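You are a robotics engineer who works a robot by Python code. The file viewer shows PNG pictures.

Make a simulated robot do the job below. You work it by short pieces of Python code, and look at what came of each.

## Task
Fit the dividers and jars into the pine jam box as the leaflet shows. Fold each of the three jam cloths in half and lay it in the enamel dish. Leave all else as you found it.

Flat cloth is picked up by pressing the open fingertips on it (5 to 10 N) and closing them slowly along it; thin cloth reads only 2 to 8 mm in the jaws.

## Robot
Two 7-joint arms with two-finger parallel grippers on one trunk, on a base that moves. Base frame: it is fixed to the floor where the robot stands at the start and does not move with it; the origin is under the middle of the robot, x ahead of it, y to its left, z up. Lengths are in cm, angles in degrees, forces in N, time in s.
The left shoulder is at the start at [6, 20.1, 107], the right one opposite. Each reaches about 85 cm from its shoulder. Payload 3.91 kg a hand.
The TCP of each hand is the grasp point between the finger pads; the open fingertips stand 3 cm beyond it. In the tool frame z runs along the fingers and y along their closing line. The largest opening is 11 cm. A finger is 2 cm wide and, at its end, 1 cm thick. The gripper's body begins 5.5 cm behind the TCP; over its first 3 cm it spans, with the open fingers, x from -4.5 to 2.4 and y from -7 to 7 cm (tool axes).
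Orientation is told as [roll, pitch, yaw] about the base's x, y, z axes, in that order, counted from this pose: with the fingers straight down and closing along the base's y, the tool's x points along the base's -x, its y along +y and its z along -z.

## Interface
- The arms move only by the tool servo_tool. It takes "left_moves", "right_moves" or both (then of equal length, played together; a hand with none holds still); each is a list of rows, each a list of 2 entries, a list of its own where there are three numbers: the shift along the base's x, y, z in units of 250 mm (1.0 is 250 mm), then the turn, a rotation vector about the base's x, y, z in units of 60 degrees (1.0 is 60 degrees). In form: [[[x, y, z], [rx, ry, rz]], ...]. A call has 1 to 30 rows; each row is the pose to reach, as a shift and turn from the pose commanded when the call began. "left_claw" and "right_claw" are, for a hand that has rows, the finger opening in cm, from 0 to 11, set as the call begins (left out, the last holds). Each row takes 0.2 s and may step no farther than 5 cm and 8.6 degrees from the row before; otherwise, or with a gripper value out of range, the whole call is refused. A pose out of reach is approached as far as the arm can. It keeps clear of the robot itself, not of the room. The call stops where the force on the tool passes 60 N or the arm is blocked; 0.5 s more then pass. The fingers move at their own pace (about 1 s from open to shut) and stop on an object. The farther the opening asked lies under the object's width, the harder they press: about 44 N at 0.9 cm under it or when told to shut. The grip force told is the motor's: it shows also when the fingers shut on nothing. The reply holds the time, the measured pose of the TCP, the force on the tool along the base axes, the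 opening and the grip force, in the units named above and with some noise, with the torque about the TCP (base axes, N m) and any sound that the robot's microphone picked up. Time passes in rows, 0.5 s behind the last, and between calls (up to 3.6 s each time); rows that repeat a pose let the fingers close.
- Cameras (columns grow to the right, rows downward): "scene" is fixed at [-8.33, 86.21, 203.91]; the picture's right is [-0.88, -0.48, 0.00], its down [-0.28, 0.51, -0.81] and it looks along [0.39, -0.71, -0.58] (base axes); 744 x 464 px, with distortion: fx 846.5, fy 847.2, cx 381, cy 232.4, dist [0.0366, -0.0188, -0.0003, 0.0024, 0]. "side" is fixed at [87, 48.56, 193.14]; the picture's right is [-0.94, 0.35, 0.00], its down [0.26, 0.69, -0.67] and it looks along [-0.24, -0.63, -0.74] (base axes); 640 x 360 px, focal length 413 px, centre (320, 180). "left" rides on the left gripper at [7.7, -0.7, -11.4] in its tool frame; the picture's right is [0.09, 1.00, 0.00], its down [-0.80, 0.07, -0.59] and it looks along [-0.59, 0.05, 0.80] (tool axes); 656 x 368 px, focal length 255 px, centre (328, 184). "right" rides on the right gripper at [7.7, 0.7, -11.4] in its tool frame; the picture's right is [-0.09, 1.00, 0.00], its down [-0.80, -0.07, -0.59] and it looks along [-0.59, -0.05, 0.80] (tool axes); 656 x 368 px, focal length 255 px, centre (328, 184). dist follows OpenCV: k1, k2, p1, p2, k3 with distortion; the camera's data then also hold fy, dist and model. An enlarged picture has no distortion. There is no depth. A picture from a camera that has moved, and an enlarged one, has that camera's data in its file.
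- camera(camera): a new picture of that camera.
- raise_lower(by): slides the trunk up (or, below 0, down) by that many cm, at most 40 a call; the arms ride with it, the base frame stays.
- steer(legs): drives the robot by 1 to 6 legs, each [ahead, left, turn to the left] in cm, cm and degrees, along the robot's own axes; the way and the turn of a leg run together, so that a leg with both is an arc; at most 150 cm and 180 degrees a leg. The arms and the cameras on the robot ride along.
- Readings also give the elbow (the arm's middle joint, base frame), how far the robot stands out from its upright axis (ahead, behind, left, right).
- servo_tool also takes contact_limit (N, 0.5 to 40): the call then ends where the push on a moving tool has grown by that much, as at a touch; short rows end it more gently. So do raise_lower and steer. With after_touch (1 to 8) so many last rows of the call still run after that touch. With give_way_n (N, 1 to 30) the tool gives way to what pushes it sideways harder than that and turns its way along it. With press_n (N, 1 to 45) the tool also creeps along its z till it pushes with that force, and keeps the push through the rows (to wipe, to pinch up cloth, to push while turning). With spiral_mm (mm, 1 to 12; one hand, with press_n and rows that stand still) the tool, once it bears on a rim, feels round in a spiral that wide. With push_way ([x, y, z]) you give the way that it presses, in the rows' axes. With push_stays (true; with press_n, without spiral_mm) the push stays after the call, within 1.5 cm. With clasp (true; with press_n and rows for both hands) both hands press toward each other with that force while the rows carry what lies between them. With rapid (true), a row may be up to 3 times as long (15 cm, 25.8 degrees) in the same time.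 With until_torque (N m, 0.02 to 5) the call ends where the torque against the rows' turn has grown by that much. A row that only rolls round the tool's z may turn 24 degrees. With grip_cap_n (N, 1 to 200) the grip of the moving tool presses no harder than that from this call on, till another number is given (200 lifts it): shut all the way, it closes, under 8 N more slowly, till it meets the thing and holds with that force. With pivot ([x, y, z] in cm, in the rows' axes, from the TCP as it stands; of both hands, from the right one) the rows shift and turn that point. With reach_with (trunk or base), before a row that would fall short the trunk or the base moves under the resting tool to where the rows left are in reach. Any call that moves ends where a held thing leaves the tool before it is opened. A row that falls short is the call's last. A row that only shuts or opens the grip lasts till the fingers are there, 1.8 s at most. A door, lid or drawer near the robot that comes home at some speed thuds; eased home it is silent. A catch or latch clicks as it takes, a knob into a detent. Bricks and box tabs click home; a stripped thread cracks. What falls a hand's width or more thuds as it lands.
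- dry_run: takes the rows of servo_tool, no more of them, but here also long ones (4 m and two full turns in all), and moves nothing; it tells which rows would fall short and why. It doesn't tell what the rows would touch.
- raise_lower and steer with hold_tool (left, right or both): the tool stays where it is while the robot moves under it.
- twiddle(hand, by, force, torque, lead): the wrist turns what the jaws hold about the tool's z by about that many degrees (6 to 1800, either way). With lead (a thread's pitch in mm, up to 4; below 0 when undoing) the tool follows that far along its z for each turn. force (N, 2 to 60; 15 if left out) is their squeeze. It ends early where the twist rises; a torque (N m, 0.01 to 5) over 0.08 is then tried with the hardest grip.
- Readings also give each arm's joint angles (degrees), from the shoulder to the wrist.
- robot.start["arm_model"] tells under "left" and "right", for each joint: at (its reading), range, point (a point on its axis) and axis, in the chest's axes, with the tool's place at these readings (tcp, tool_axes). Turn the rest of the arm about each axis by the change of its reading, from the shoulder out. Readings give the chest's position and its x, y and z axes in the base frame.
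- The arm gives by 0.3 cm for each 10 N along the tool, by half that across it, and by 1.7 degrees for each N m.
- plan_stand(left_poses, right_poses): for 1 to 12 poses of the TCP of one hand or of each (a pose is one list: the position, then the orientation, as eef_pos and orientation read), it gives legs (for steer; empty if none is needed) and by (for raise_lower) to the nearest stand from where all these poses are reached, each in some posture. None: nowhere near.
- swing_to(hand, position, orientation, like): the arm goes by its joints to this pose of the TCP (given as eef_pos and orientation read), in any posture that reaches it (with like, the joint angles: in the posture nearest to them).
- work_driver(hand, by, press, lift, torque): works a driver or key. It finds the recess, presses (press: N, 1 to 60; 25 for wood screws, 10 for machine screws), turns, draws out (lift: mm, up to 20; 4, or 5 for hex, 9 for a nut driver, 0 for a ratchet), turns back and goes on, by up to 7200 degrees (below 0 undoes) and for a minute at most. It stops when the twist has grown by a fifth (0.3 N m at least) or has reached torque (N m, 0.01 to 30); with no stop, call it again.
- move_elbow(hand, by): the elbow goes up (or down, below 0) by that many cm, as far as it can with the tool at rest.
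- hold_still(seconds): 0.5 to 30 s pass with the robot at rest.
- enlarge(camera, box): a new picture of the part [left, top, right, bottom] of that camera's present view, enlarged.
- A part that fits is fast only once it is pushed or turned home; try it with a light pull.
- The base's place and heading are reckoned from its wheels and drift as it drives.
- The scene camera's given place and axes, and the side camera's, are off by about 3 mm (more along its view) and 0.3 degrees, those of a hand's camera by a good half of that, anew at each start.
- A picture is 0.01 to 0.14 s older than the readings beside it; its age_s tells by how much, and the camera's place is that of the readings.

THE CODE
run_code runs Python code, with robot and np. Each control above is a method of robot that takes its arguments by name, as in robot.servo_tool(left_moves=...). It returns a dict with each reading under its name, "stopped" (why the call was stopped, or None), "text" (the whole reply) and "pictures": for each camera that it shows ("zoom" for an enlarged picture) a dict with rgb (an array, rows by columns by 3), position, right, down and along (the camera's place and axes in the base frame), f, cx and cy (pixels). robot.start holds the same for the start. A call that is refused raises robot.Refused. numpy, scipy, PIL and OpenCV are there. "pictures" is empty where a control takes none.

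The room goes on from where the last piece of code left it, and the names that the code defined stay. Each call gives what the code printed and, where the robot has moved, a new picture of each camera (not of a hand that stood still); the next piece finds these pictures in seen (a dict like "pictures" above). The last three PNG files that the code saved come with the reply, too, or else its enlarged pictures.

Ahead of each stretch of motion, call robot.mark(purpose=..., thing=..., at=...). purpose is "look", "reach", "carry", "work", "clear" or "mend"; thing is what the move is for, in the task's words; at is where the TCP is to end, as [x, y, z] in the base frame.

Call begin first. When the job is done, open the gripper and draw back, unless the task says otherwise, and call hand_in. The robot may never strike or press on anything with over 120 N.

Request:
begin()

```text
The code runs in /workdir/runs/start0.
time: 0.0
left_eef_pos: [44.24, -5.34, 106.28]
left_orientation: [0.0, 0.0, 0.0]
left_force: [0.0, 0.0, 0.0]
left_moment: [0.0, 0.0, 0.0]
left_opening: 11.0
left_grip_force: 0.1
left_joint angles: [-42.3, 40.6, -5.6, 79.9, -12.7, 72.5, 42.8]
left_elbow: [22.3, 15.0, 136.2]
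right_eef_pos: [18.24, -56.78, 110.75]
right_orientation: [0.0, 0.0, 0.0]
right_force: [0.0, 0.0, 0.0]
right_moment: [0.0, 0.0, 0.0]
right_opening: 11.0
right_grip_force: 0.1
right_joint angles: [64.6, -4.3, -0.3, 91.3, -8.7, 74.8, -64.1]
right_elbow: [4.9, -29.5, 139.5]
trunk travel left (down, up): [-51.4, 7.6]
robot x, y, heading: [-0.16, 0.14, 0.3]
stands out: [50.0, 29.0, 30.0, 64.0]
chest position: [0.13, -0.14, 107.02]
chest axes: [[1.0, 0.0, -0.0012], [0.0, 1.0, 0.0013], [0.0012, -0.0013, 1.0]]
at 0 s; pictures: scene, right, left, side
```

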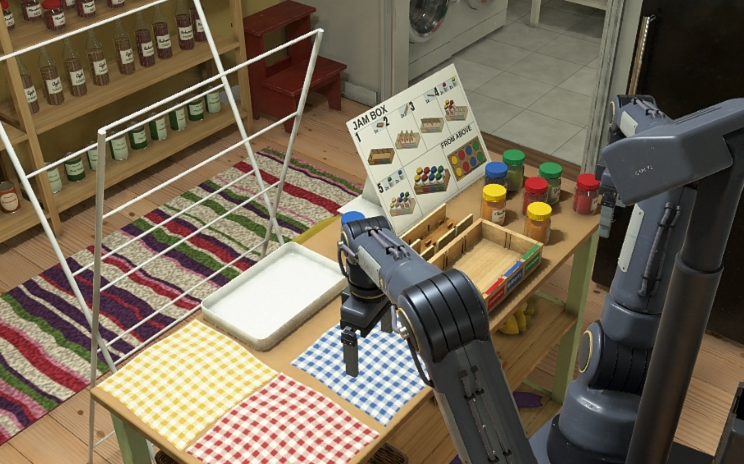

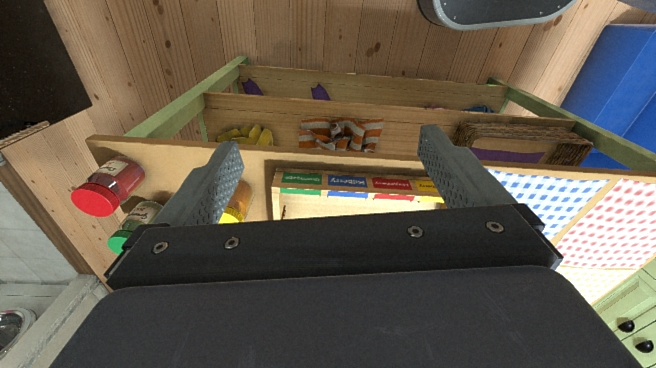

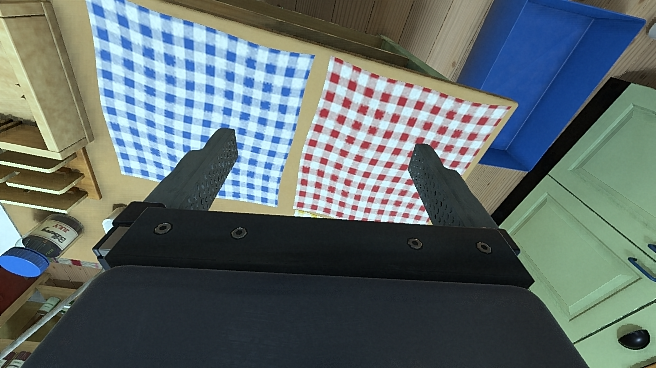

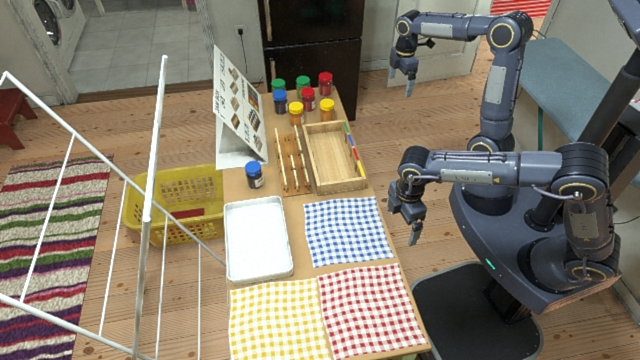

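```python
from PIL import Image
import cv2, json
def save(p,name):
    Image.fromarray(np.asarray(p['rgb']).astype(np.uint8)).save(name)
r=robot.enlarge(camera='scene',box=[340,55,500,225])
print(r['text'])
z=r['pictures']['zoom']; print(z['rgb'].shape,{k:v for k,v in z.items() if k!='rgb'})
save(z,'leaf.png')
print(robot.start.keys())
print(robot.start['arm_model'])
for k,p in robot.start['pictures'].items(): print(k,{a:b for a,b in p.items() if a!='rgb'})
```

```text
2.72 times; it has an f, cx and cy of its own
(462, 744, 3) {'position': array([ -8.33,  86.21, 203.91]), 'right': array([-0.8769, -0.4806,  0.    ]), 'down': array([-0.279 ,  0.509 , -0.8143]), 'along': array([ 0.3914, -0.7141, -0.5804]), 'f': 2304.5, 'cx': 266.1, 'cy': 481.7, 'age_s': 0.099}
dict_keys(['stopped', 'text', 'time', 'left_eef_pos', 'left_orientation', 'left_force', 'left_moment', 'left_opening', 'left_grip_force', 'left_joint angles', 'left_elbow', 'right_eef_pos', 'right_orientation', 'right_force', 'right_moment', 'right_opening', 'right_grip_force', 'right_joint angles', 'right_elbow', 'trunk travel left (down, up)', 'robot x, y, heading', 'stands out', 'chest position', 'chest axes', 'pictures', 'arm_model'])
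{'left': {'at': [-42.26, 40.6, -5.58, 79.88, -12.72, 72.5, 42.78], 'range': [[-129.0, 129.0], [-84.0, 118.0], [-147.0, 147.0], [2.0, 152.0], [-164.0, 164.0], [-115.0, 115.0], [-172.0, 172.0]], 'point': [[5.89, 14.74, -15.11], [5.87, 20.28, 0.0], [10.75, 18.76, 8.77], [22.12, 15.22, 29.21], [29.11, 8.74, 26.23], [43.96, -5.03, 19.9], [43.97, -5.04, 12.9]], 'axis': [[-0.0011, 0.3441, 0.9389], [0.6728, 0.6949, -0.2539], [-0.4807, 0.1497, -0.8641], [0.6149, 0.76, -0.2104], [-0.6999, 0.6489, 0.2984], [0.6798, 0.7334, -0.0003], [-0.0015, 0.0019, 1.0]], 'slides': [False, False, False, False, False, False, False], 'tcp': [43.99, -5.07, -0.6], 'tool_axes': [[-1.0, 0.0008, -0.0015], [0.0008, 1.0, -0.0019], [0.0015, -0.0019, -1.0]]}, 'right': {'at': [64.63, -4.32, -0.32, 91.29, -8.69, 74.83, -64.07], 'range': [[-129.0, 129.0], [-84.0, 118.0], [-147.0, 147.0], [2.0, 152.0], [-164.0, 164.0], [-115.0, 115.0], [-172.0, 172.0]], 'point': [[5.89, -14.51, -15.07], [5.87, -20.0, 0.05], [5.53, -22.81, 9.79], [4.74, -29.36, 32.52], [8.97, -38.03, 29.93], [17.94, -56.45, 24.44], [17.96, -56.47, 17.44]], 'axis': [[0.0011, 0.3417, -0.9398], [0.9034, 0.4026, 0.1475], [-0.0334, -0.2768, 0.9604], [0.9058, 0.3978, 0.1462], [0.4231, -0.8683, -0.259], [0.899, 0.438, 0.0003], [0.0015, -0.0025, -1.0]], 'slides': [False, False, False, False, False, False, False], 'tcp': [17.98, -56.5, 3.94], 'tool_axes': [[-1.0, -0.0007, -0.0015], [-0.0007, 1.0, -0.0025], [0.0015, -0.0025, -1.0]]}}
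scene {'position': array([ -8.33,  86.21, 203.91]), 'right': array([-0.8769, -0.4806,  0.    ]), 'down': array([-0.279 ,  0.509 , -0.8143]), 'along': array([ 0.3914, -0.7141, -0.5804]), 'f': 846.5, 'cx': 381.0, 'cy': 232.4, 'fy': 847.2, 'dist': array([ 0.0366, -0.0188, -0.0003,  0.0024,  0.    ]), 'model': 'radial', 'age_s': 0.099}
right {'position': array([ 10.49, -56.07, 122.24]), 'right': array([0.0881, 0.9961, 0.0011]), 'down': array([ 0.8018, -0.0715,  0.5933]), 'along': array([ 0.5912, -0.0513, -0.805 ]), 'f': 255.1, 'cx': 328.0, 'cy': 184.0, 'age_s': 0.038}
left {'position': array([ 36.52,  -6.08, 117.68]), 'right': array([-0.0865,  0.9963,  0.0019]), 'down': array([0.8019, 0.0684, 0.5936]), 'along': array([ 0.5912,  0.0529, -0.8048]), 'f': 255.1, 'cx': 328.0, 'cy': 184.0, 'age_s': 0.04}
side {'position': array([ 87.  ,  48.56, 193.14]), 'right': array([-0.9366,  0.3504,  0.    ]), 'down': array([ 0.2588,  0.6918, -0.6741]), 'along': array([-0.2362, -0.6314, -0.7386]), 'f': 413.1, 'cx': 320.0, 'cy': 180.0, 'age_s': 0.126}
at 0 s; pictures: leaf.png
```

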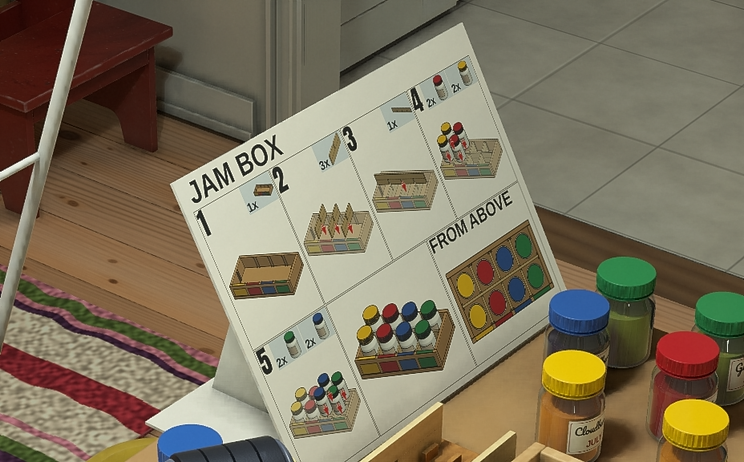

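```python
def zoom(cam,box,name=None):
    r=robot.enlarge(camera=cam,box=box)
    z=r['pictures']['zoom']
    if name: save(z,name)
    return z
z1=zoom('scene',[345,95,440,175],'a.png')
z2=zoom('scene',[400,70,495,150],'b.png')
z3=zoom('scene',[370,130,495,220],'c.png')
```

```text
at 0 s; pictures: a.png, b.png, c.png
```

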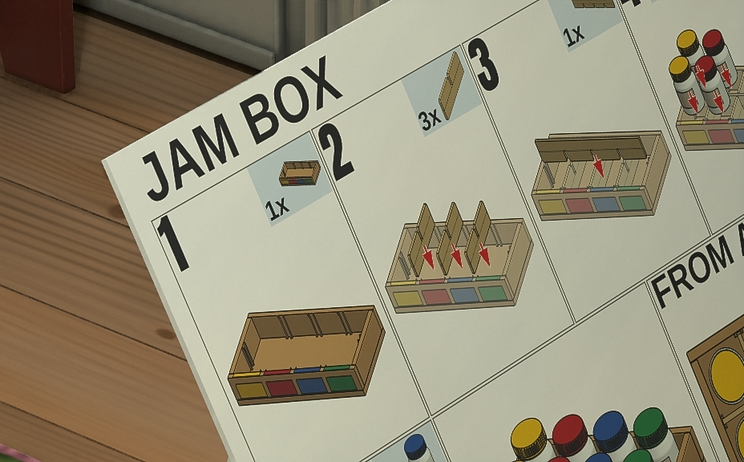

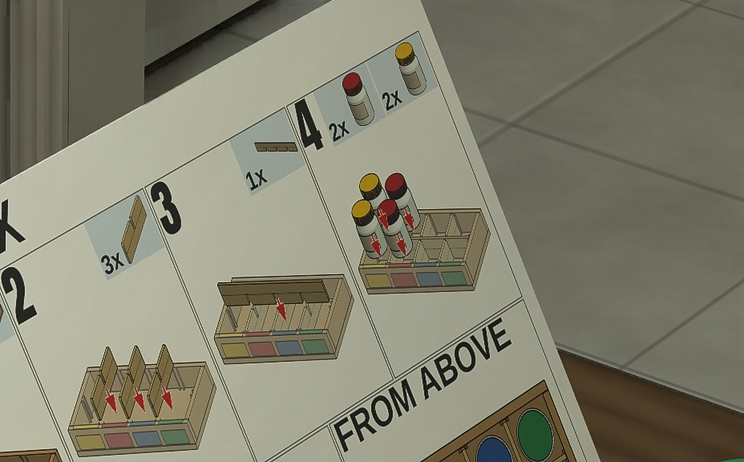

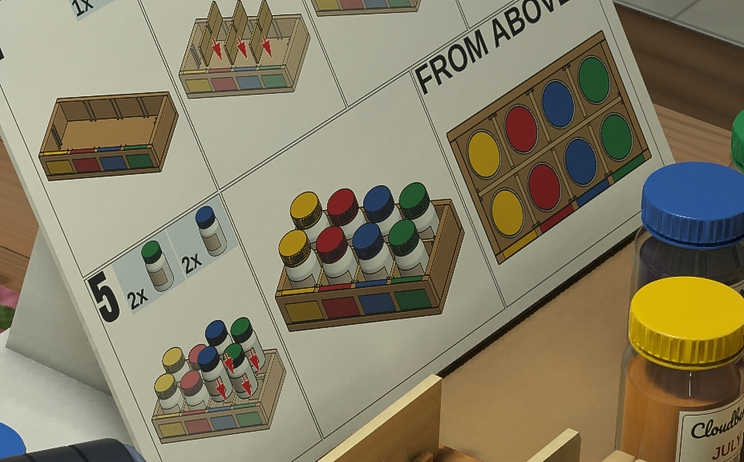

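```python
z4=zoom('scene',[390,190,560,320],'a.png')
z5=zoom('side',[260,110,380,205],'b.png')
z6=zoom('side',[230,60,360,150],'c.png')
```

```text
at 0 s; pictures: a.png, b.png, c.png
```

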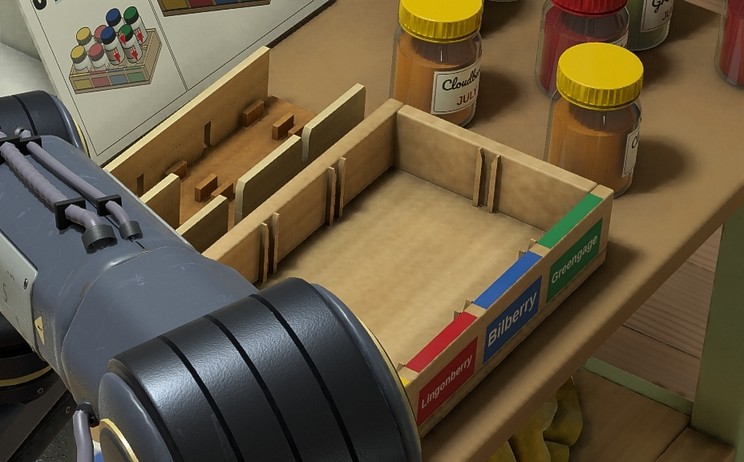

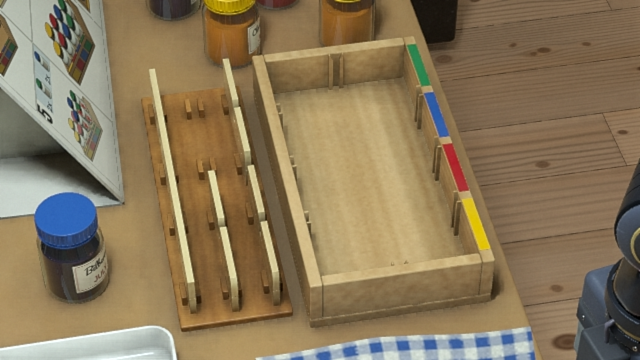

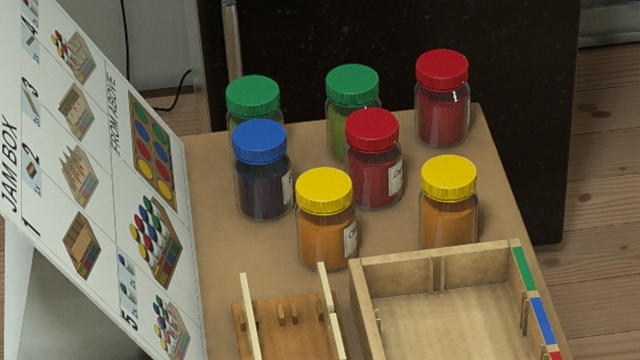

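```python
def ray(p,u,v):
    f=p['f']; fy=p.get('fy',f)
    x=(u-p['cx'])/f; y=(v-p['cy'])/fy
    if 'dist' in p and p['dist'] is not None and np.any(p['dist']):
        K=np.array([[f,0,p['cx']],[0,fy,p['cy']],[0,0,1.]])
        x,y=cv2.undistortPoints(np.array([[[u,v]]],float),K,np.array(p['dist'],float))[0,0]
    d=np.array(p['along'])+x*np.array(p['right'])+y*np.array(p['down'])
    return np.array(p['position'],float),d/np.linalg.norm(d)
def onz(p,u,v,z):
    o,d=ray(p,u,v); return o+d*(z-o[2])/d[2]
def tri(*obs):
    A=np.zeros((3,3));b=np.zeros(3);R=[]
    for p,u,v in obs:
        o,d=ray(p,u,v); M=np.eye(3)-np.outer(d,d);A+=M;b+=M@o;R.append((o,M))
    X=np.linalg.solve(A,b)
    return X,[float(np.linalg.norm(M@(X-o))) for o,M in R]
def proj(p,X):
    X=np.array(X,float)-np.array(p['position'])
    z=X@np.array(p['along']); x=X@np.array(p['right'])/z; y=X@np.array(p['down'])/z
    if 'dist' in p and p['dist'] is not None:
        k1,k2,p1,p2,k3=p['dist']; r2=x*x+y*y; s=1+k1*r2+k2*r2**2+k3*r2**3
        x,y=x*s+2*p1*x*y+p2*(r2+2*x*x), y*s+p1*(r2+2*y*y)+2*p2*x*y
    return np.array([p['cx']+p['f']*x,p['cy']+p.get('fy',p['f'])*y])
np.set_printoptions(precision=2,suppress=True)
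def big(p,name,s=2,box=None):
    im=Image.fromarray(np.asarray(p['rgb']).astype(np.uint8))
    if box: im=im.crop(box)
    im=im.resize((int(im.width*s),int(im.height*s)),Image.LANCZOS); im.save(name)
sA=zoom('side',[262,120,352,200]); big(sA,'a.png',2)
sB=zoom('side',[290,115,380,195]); big(sB,'b.png',2)
cA=zoom('scene',[395,195,520,275]); big(cA,'c.png',2)
for z in (sA,sB,cA): print(z['f'],z['cx'],z['cy'],z['rgb'].shape)
```

```text
1858.8 378.5 270.0 (360, 640, 3)
1858.8 252.5 292.5 (360, 640, 3)
4890.0 -69.0 215.6 (462, 744, 3)
at 0 s; pictures: a.png, b.png, c.png
```

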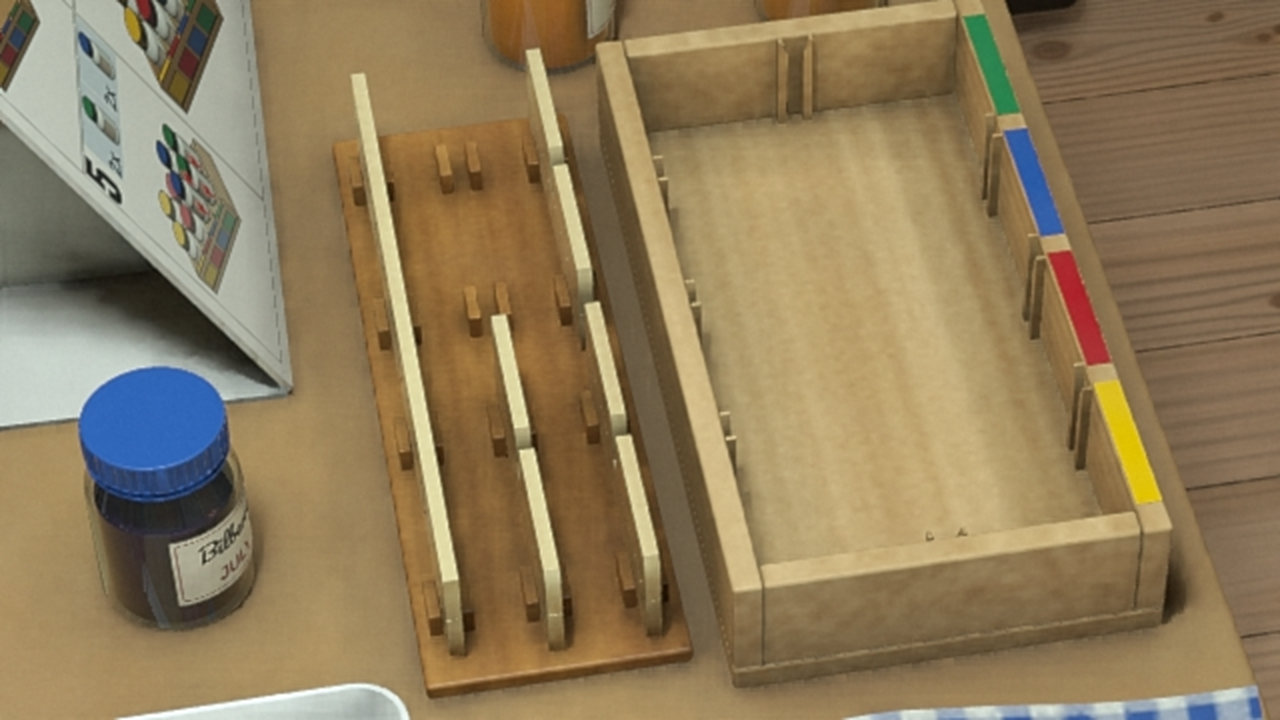

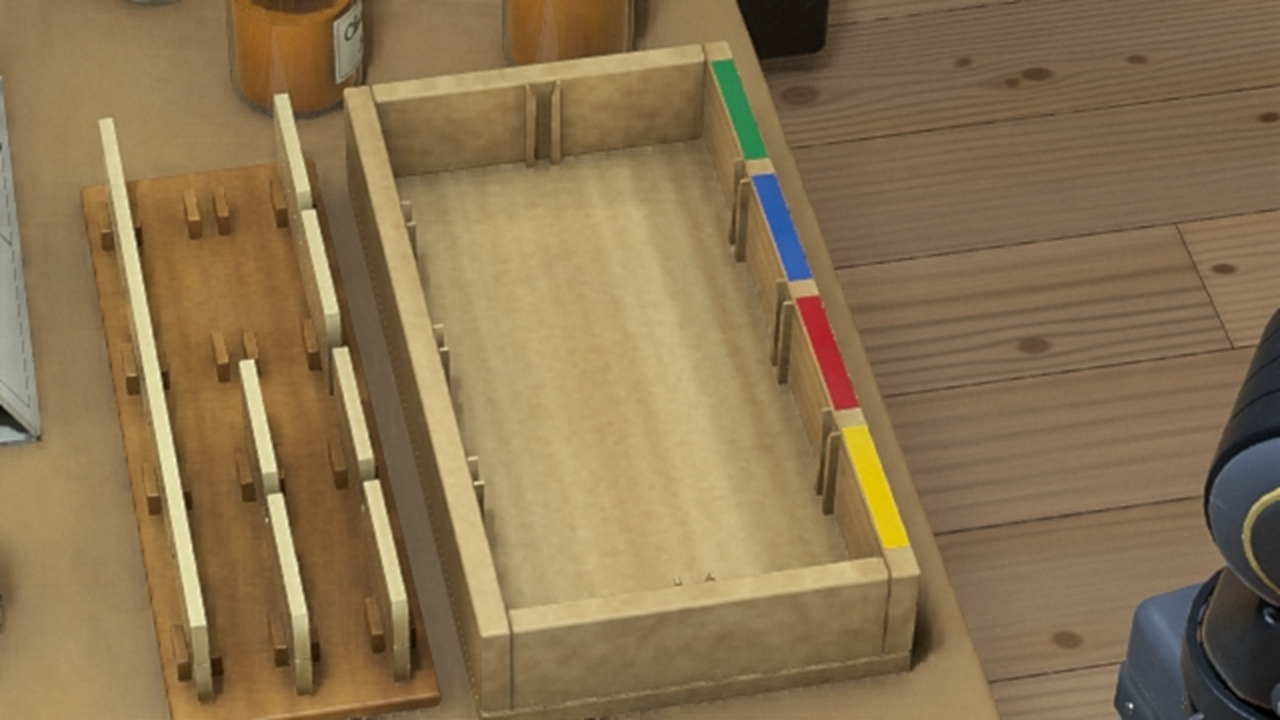

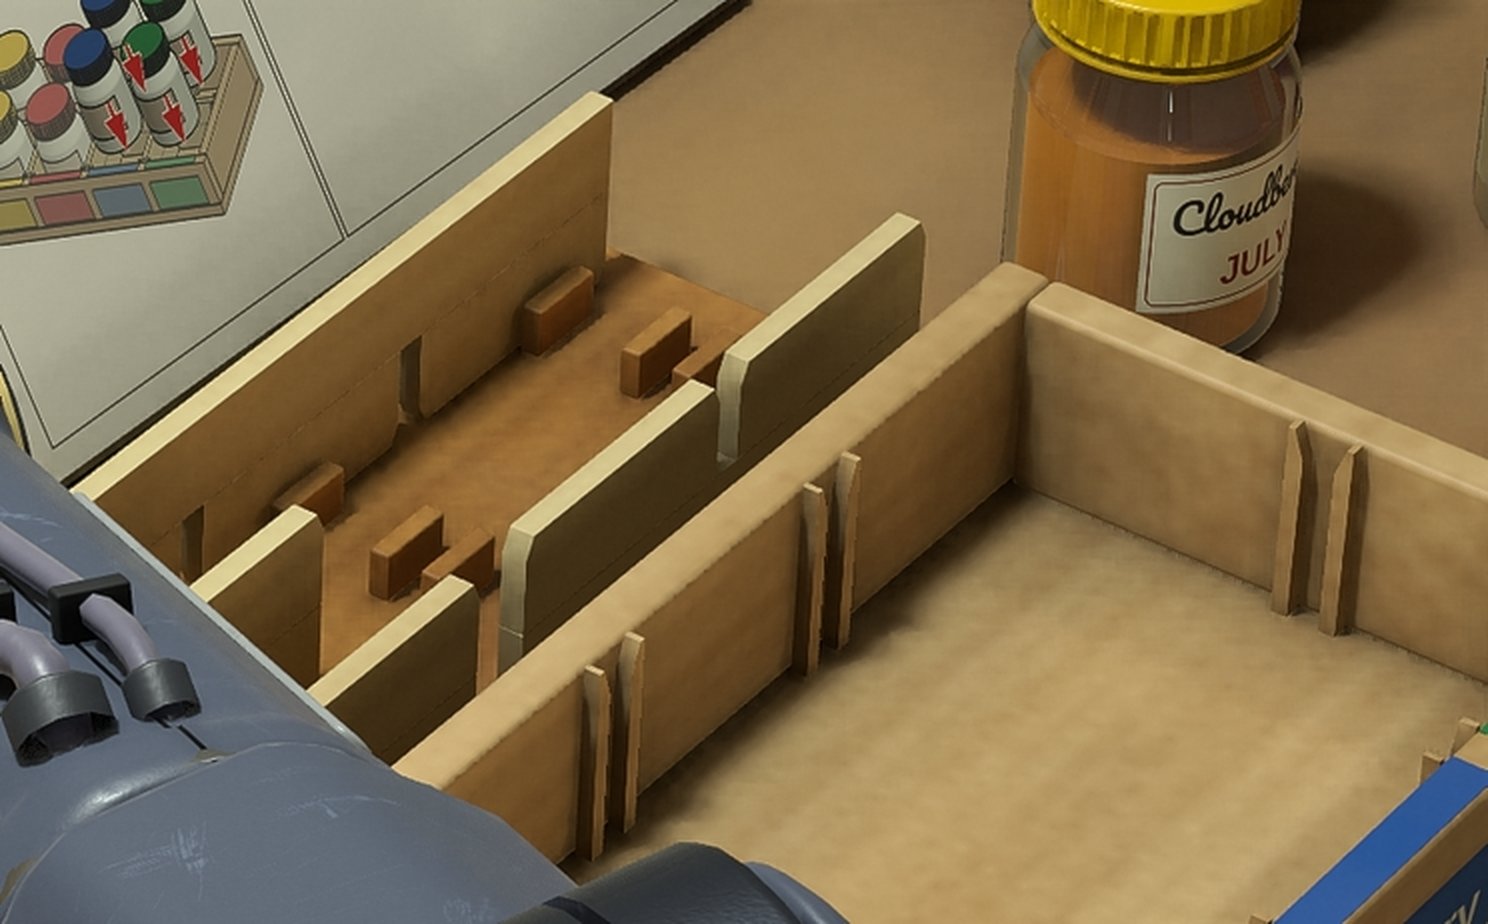

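```python
cB=zoom('scene',[440,215,560,315]); big(cB,'a.png',2)
cJ=zoom('scene',[470,140,610,250]); big(cJ,'b.png',2)
sJ=zoom('side',[255,62,345,132]); big(sJ,'c.png',2)
```

```text
at 0 s; pictures: a.png, b.png, c.png
```

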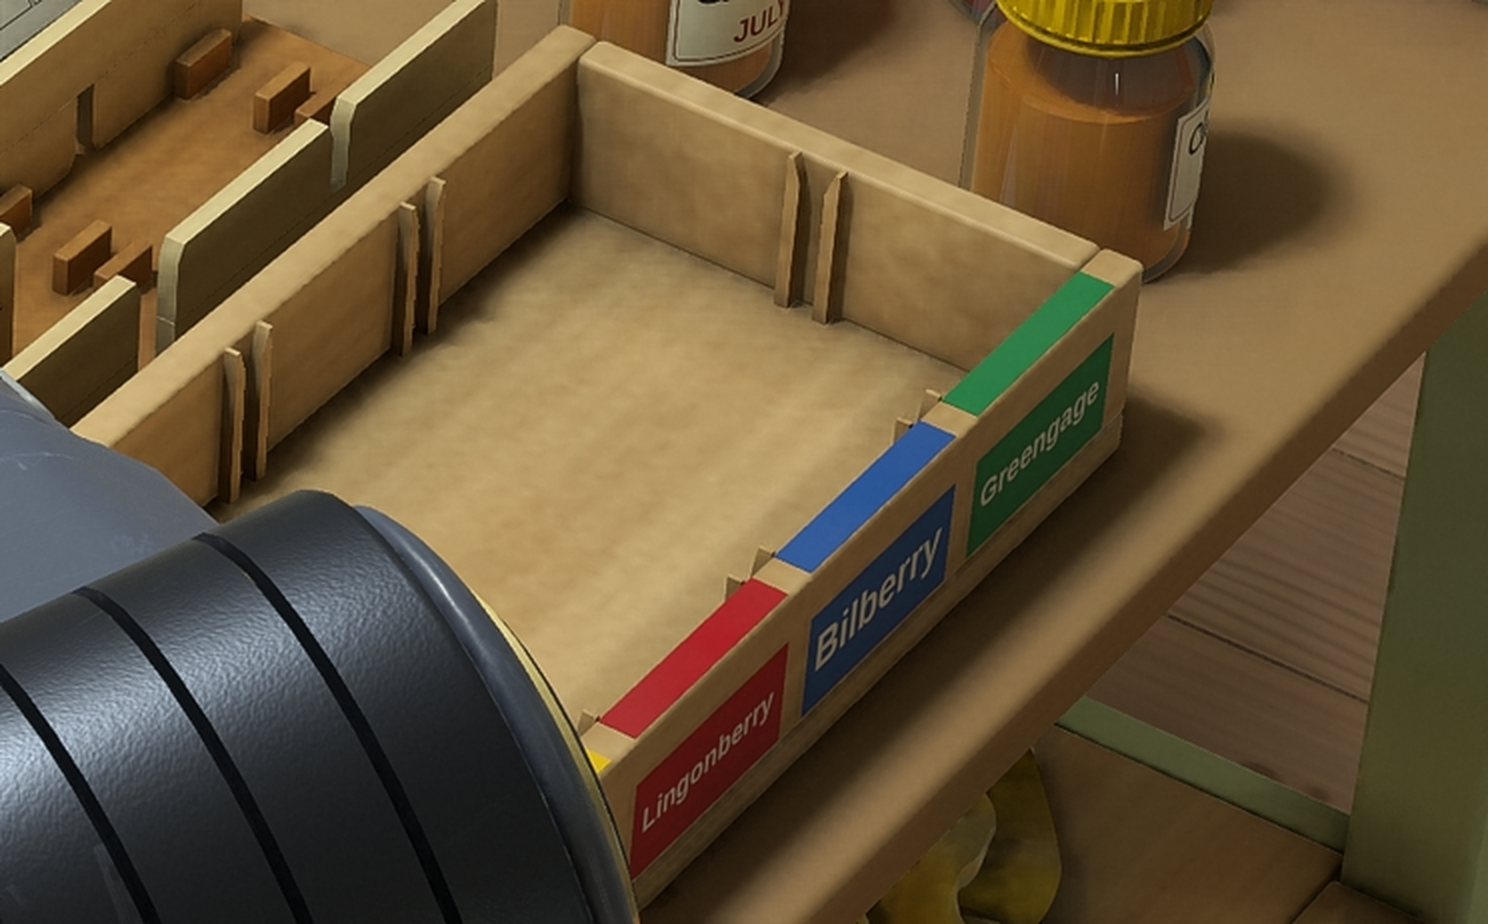

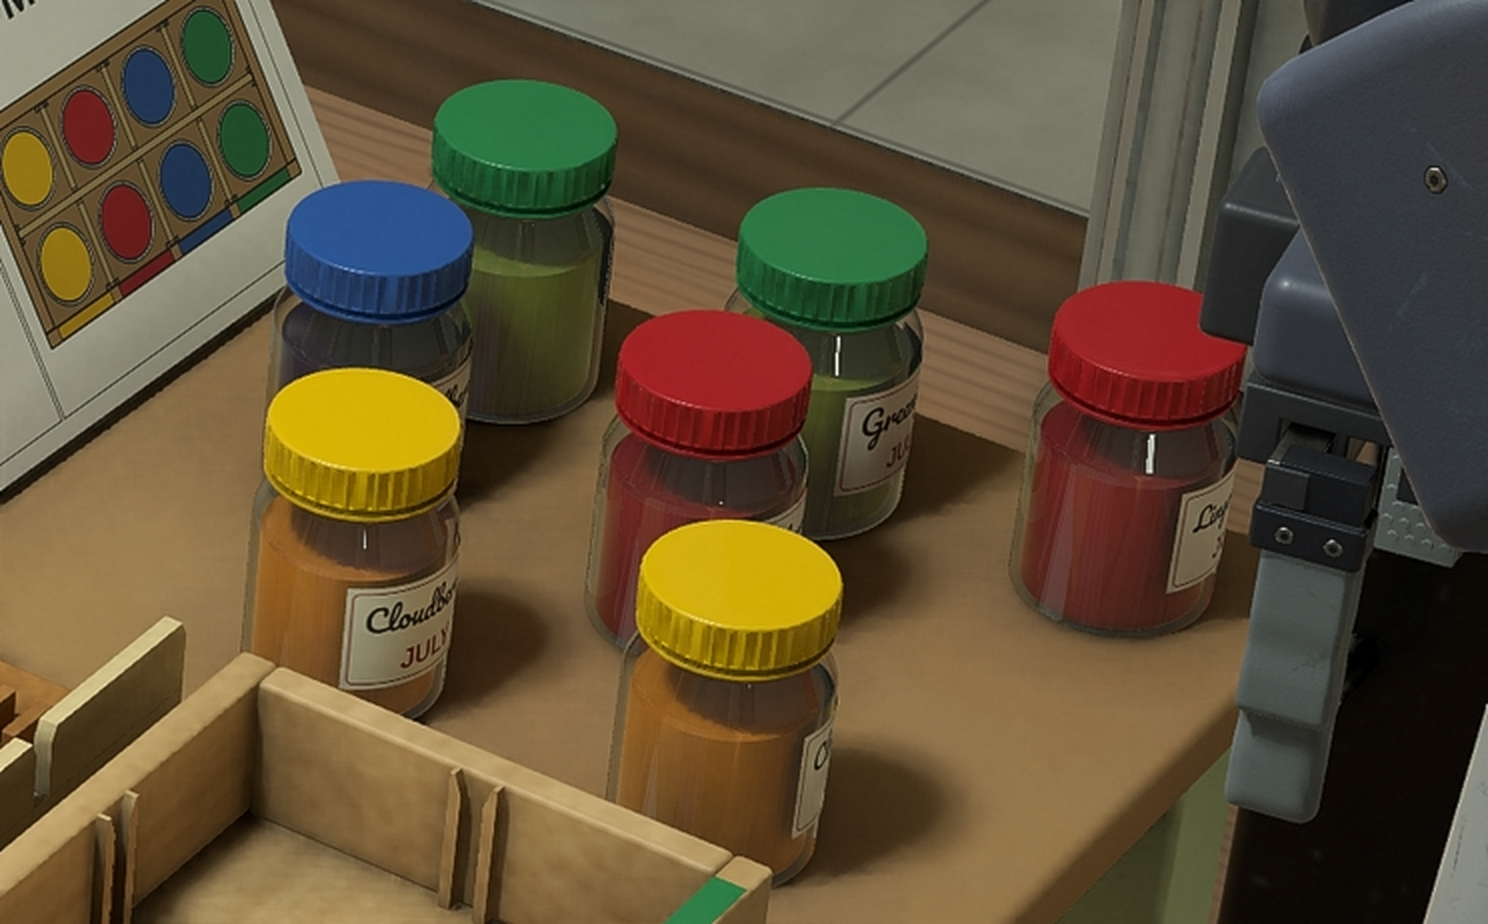

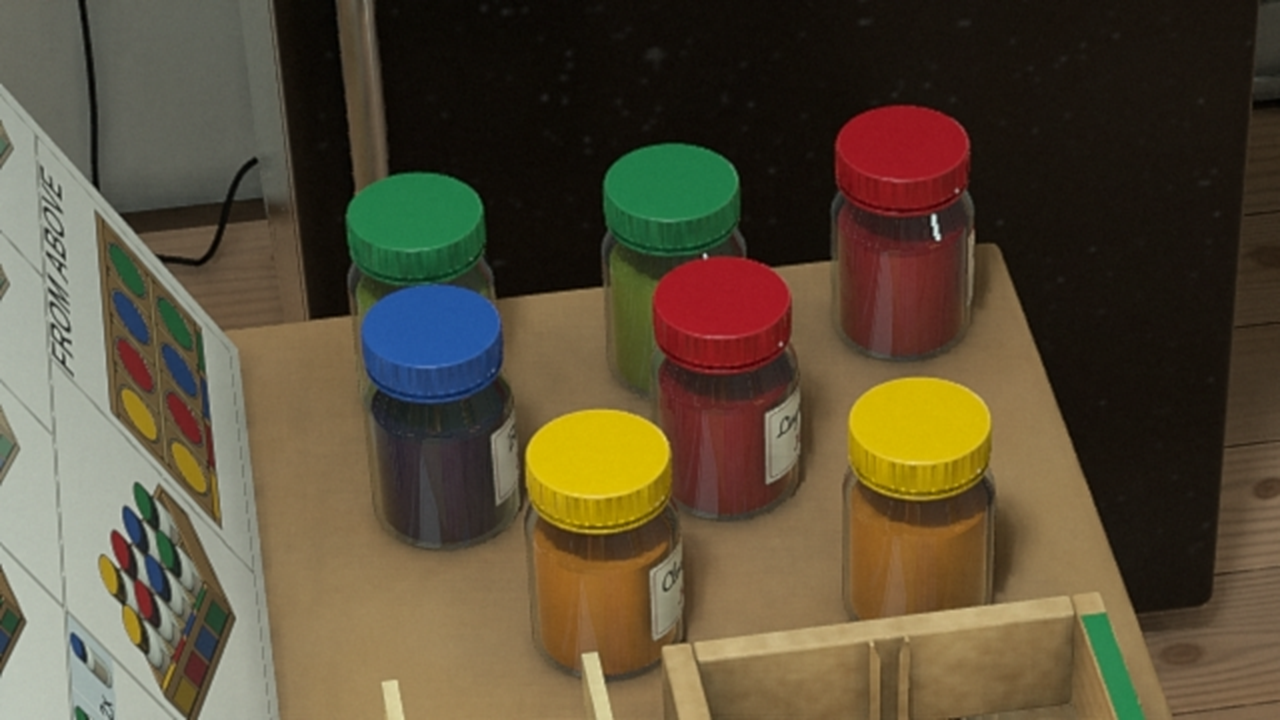

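```python
def T(name,*obs):
    X,e=tri(*[(p,u/2,v/2) for p,u,v in obs]); print(name,X,np.round(e,2)); return X
J={}
J['g1']=T('g1',(cJ,525,130),(sJ,416,213))
J['b1']=T('b1',(cJ,379,230),(sJ,432,326))
J['g2']=T('g2',(cJ,832,238),(sJ,671,183))
J['r1']=T('r1',(cJ,714,363),(sJ,722,298))
J['r2']=T('r2',(cJ,1148,332),(sJ,902,145))
J['y1']=T('y1',(cJ,363,421),(sJ,598,453))
J['y2']=T('y2',(cJ,740,575),(sJ,920,420))
# box
T('green strip far-inner',(cB,1080,272),(sB,711,61))
T('green strip far-outer',(cB,1115,286),(sB,734,59))
T('green near inner',(cB,942,402),(sB,745,160))
T('green near outer',(cB,977,416),(sB,769,158))
T('blue far inner',(cB,921,421),(sB,751,176))
T('blue far outer',(cB,956,435),(sB,775,174))
T('blue near inner',(cB,774,557),(sB,788,282))
T('blue near outer',(cB,809,573),(sB,813,279))
T('red far inner',(cB,751,579),(sB,795,298))
T('red far outer',(cB,787,594),(sB,819,295))
T('red near inner',(cB,598,721),(sB,835,410))
T('red near outer',(cB,634,738),(sB,860,407))
T('box corner back far outer',(cB,563,24),(sB,344,88))
T('box corner front far outer',(cB,1143,264),(sB,728,41))
T('floor back far',(cB,571,201),(sB,385,178))
T('long far top',(cA,603,95),(sA,358,74))
T('short1 far top',(cA,908,217),(sA,533,49))
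T('short1 near top',(cA,522,529),(sA,584,267))
T('short2 far top',(cA,461,581),(sA,592,303))
T('short3 far top',(cA,306,511),(sA,499,316))
T('rib1 bottom',(cB,783,306),(sB,530,166))
T('rib2 bottom',(cB,821,323),(sB,556,163))
```

```text
g1 [ 52.18 -94.18  93.98] [0.47 0.47]
b1 [ 53.8  -86.53  94.03] [0.46 0.46]
g2 [ 41.85 -92.55  94.  ] [0.49 0.49]
r1 [ 42.52 -84.39  93.96] [0.47 0.47]
r2 [ 32.02 -91.89  93.98] [0.53 0.53]
y1 [ 50.22 -76.66  93.97] [0.45 0.45]
y2 [ 38.05 -74.29  93.98] [0.47 0.47]
green strip far-inner [ 35.03 -65.16  90.6 ] [0.46 0.46]
green strip far-outer [ 34.06 -64.92  90.65] [0.49 0.49]
green near inner [ 36.13 -58.8   90.49] [0.44 0.44]
green near outer [ 35.17 -58.52  90.57] [0.47 0.47]
blue far inner [ 36.29 -57.8   90.51] [0.46 0.46]
blue far outer [ 35.33 -57.52  90.59] [0.5 0.5]
blue near inner [ 37.41 -51.33  90.47] [0.45 0.45]
blue near outer [ 36.44 -51.05  90.57] [0.45 0.45]
red far inner [ 37.56 -50.29  90.52] [0.43 0.43]
red far outer [ 36.6  -50.09  90.57] [0.44 0.44]
red near inner [ 38.65 -43.87  90.51] [0.41 0.41]
red near outer [ 37.68 -43.64  90.55] [0.42 0.42]
box corner back far outer [ 50.36 -69.09  90.51] [0.46 0.46]
box corner front far outer [ 33.8  -66.2   90.58] [0.49 0.49]
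floor back far [ 49.16 -67.51  86.36] [0.46 0.46]
long far top [ 60.38 -71.04  90.23] [0.47 0.47]
short1 far top [ 52.92 -69.94  90.25] [0.45 0.45]
short1 near top [ 55.22 -56.36  90.21] [0.42 0.42]
short2 far top [ 55.57 -54.34  90.13] [0.41 0.41]
short3 far top [ 59.27 -54.95  90.13] [0.43 0.43]
rib1 bottom [ 42.86 -66.4   86.  ] [0.45 0.45]
rib2 bottom [ 41.74 -66.15  86.03] [0.44 0.44]
at 0 s; pictures: none, as the robot has not moved
```

```python
cC=zoom('scene',[85,300,440,464]); big(cC,'a.png',2)
sC=zoom('side',[215,185,440,360]); big(sC,'b.png',2)
cD=zoom('scene',[190,200,400,360]); big(cD,'c.png',2)
```

```text
at 0 s; pictures: a.png, b.png, c.png
```

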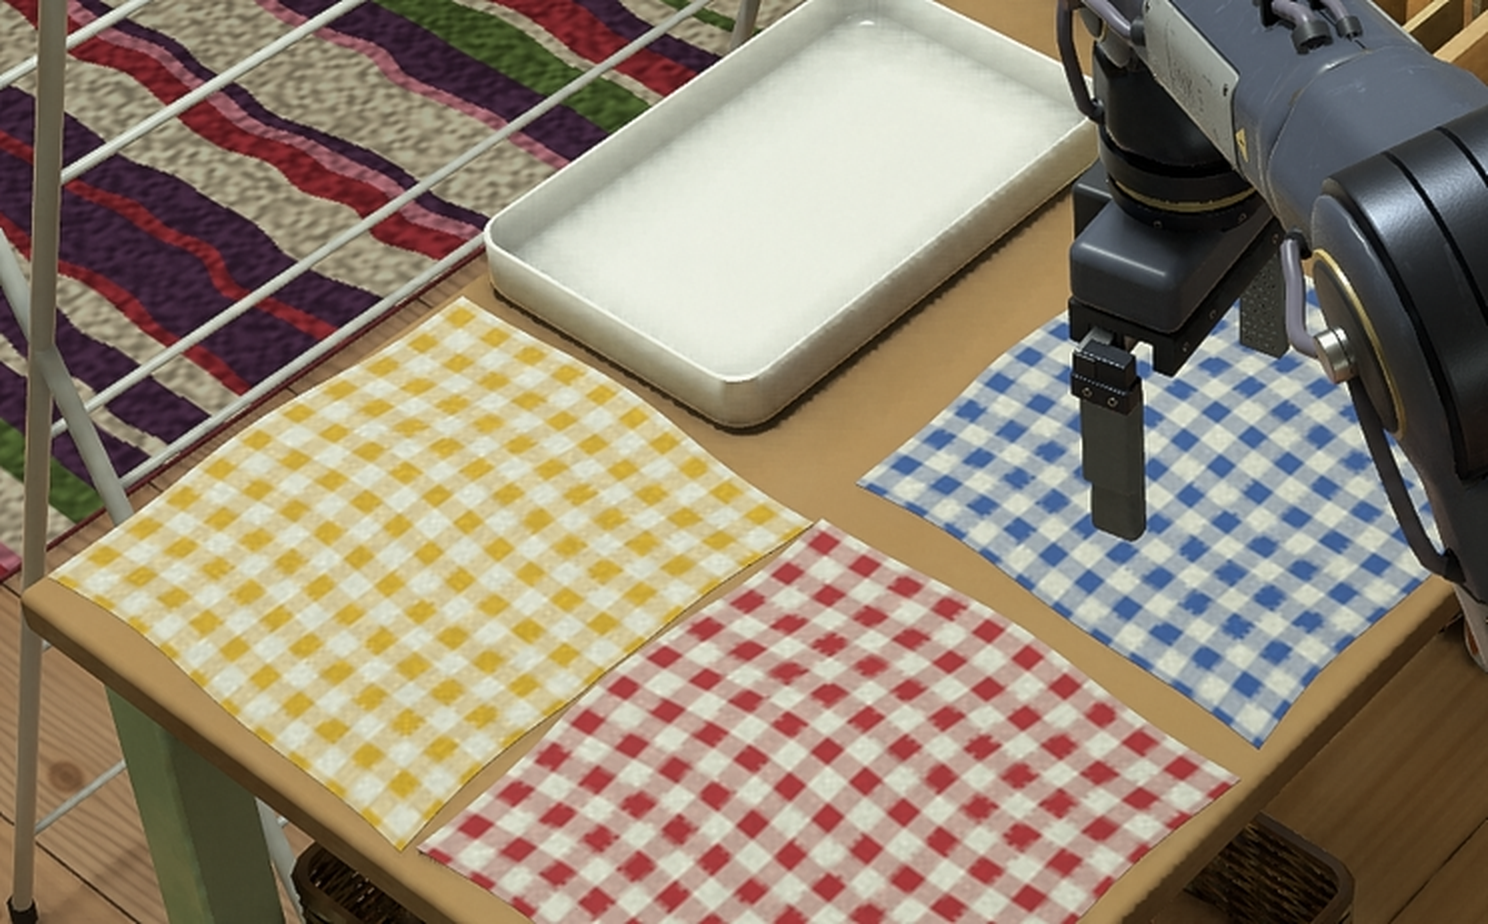

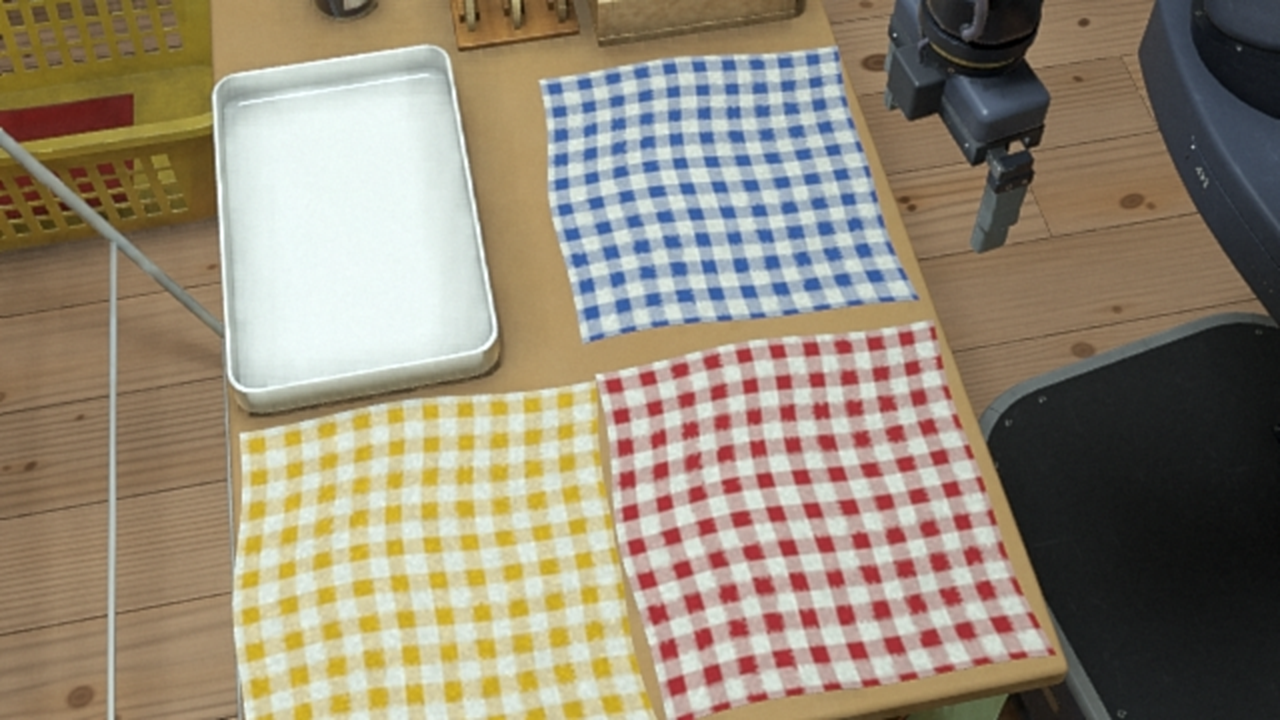

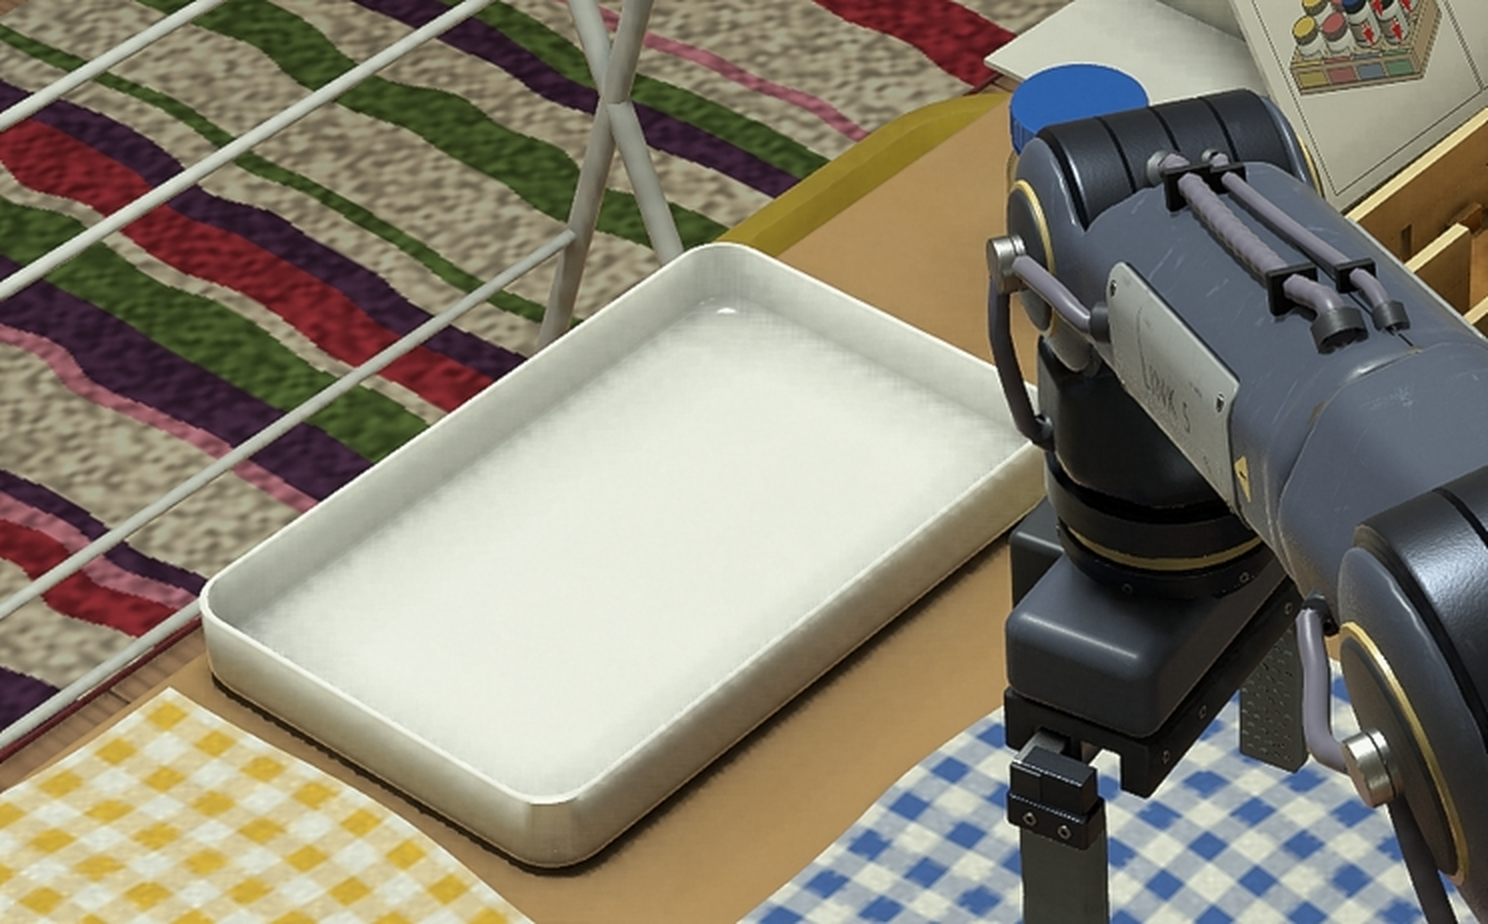

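```python
L0=robot.start['pictures']['left']; R0=robot.start['pictures']['right']
T('blue far-left',(cC,857,484),(sC,585,342))
T('blue near-left',(cC,1259,747),(sC,919,298))
T('red far-right',(cC,820,519),(sC,596,375))
T('red near-right',(cC,1241,779),(sC,934,321))
T('yel far-right',(cC,463,296),(sC,240,433))
T('blue jar2',(cD,1079,103),(sA,154,417))
zt=85
for n,u,v in [('blue FR',540,80),('blue NR',837,47),('red NL',1056,654),('red FL',668,720),('tbl NL',1066,668),('tbl near edge',822,0),('tbl far edge',210,0)]:
    print(n,onz(sC,u/2,v/2,zt))
for n,u,v in [('yel FL',48,578),('yel NL',403,852),('yel NR',812,524),('red FL',418,851),('tbl FL',22,595)]:
    print(n,onz(cC,u/2,v/2,zt))
for n,u,v in [('d FR',213,80),('d NR',446,42),('d NL',500,358),('d FL',229,396)]:
    print(n,onz(sC,u/2,v/2,zt+3))
print('tbl NR',onz(sJ,997/2,243/2,zt))
lz=robot.camera(camera='left')['pictures']['left']; big(lz,'a.png',2)
rz=robot.camera(camera='right')['pictures']['right']; big(rz,'b.png',2)
```

```text
blue far-left [ 66.3  -11.79  84.76] [0.29 0.29]
blue near-left [41.89 -6.7  84.66] [0.33 0.33]
red far-right [66.49 -8.97 84.83] [0.29 0.29]
red near-right [41.73 -4.66 84.64] [0.4 0.4]
yel far-right [ 91.21 -13.43  84.79] [0.28 0.28]
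blue jar2 [ 74.04 -50.38  94.  ] [0.37 0.37]
blue FR [ 61.62 -35.44  85.  ]
blue NR [ 37.35 -30.12  85.  ]
red NL [46.19 20.12 85.  ]
red FL [70.68 15.27 85.  ]
tbl NL [46.05 21.1  85.  ]
tbl near edge [ 36.27 -35.3   85.  ]
tbl far edge [ 85.11 -53.58  85.  ]
yel FL [95.35 11.01 85.  ]
yel NL [70.72 15.66 85.  ]
yel NR [66.53 -8.74 85.  ]
red FL [70.2  15.32 85.  ]
tbl FL [95.62 12.38 85.  ]
d FR [ 86.66 -42.22  88.  ]
d NR [ 68.17 -39.52  88.  ]
d NL [ 73.   -10.56  88.  ]
d FL [ 91.28 -14.28  88.  ]
tbl NR [ 26.2  -95.18  85.  ]
at 0 s; pictures: a.png, b.png
```

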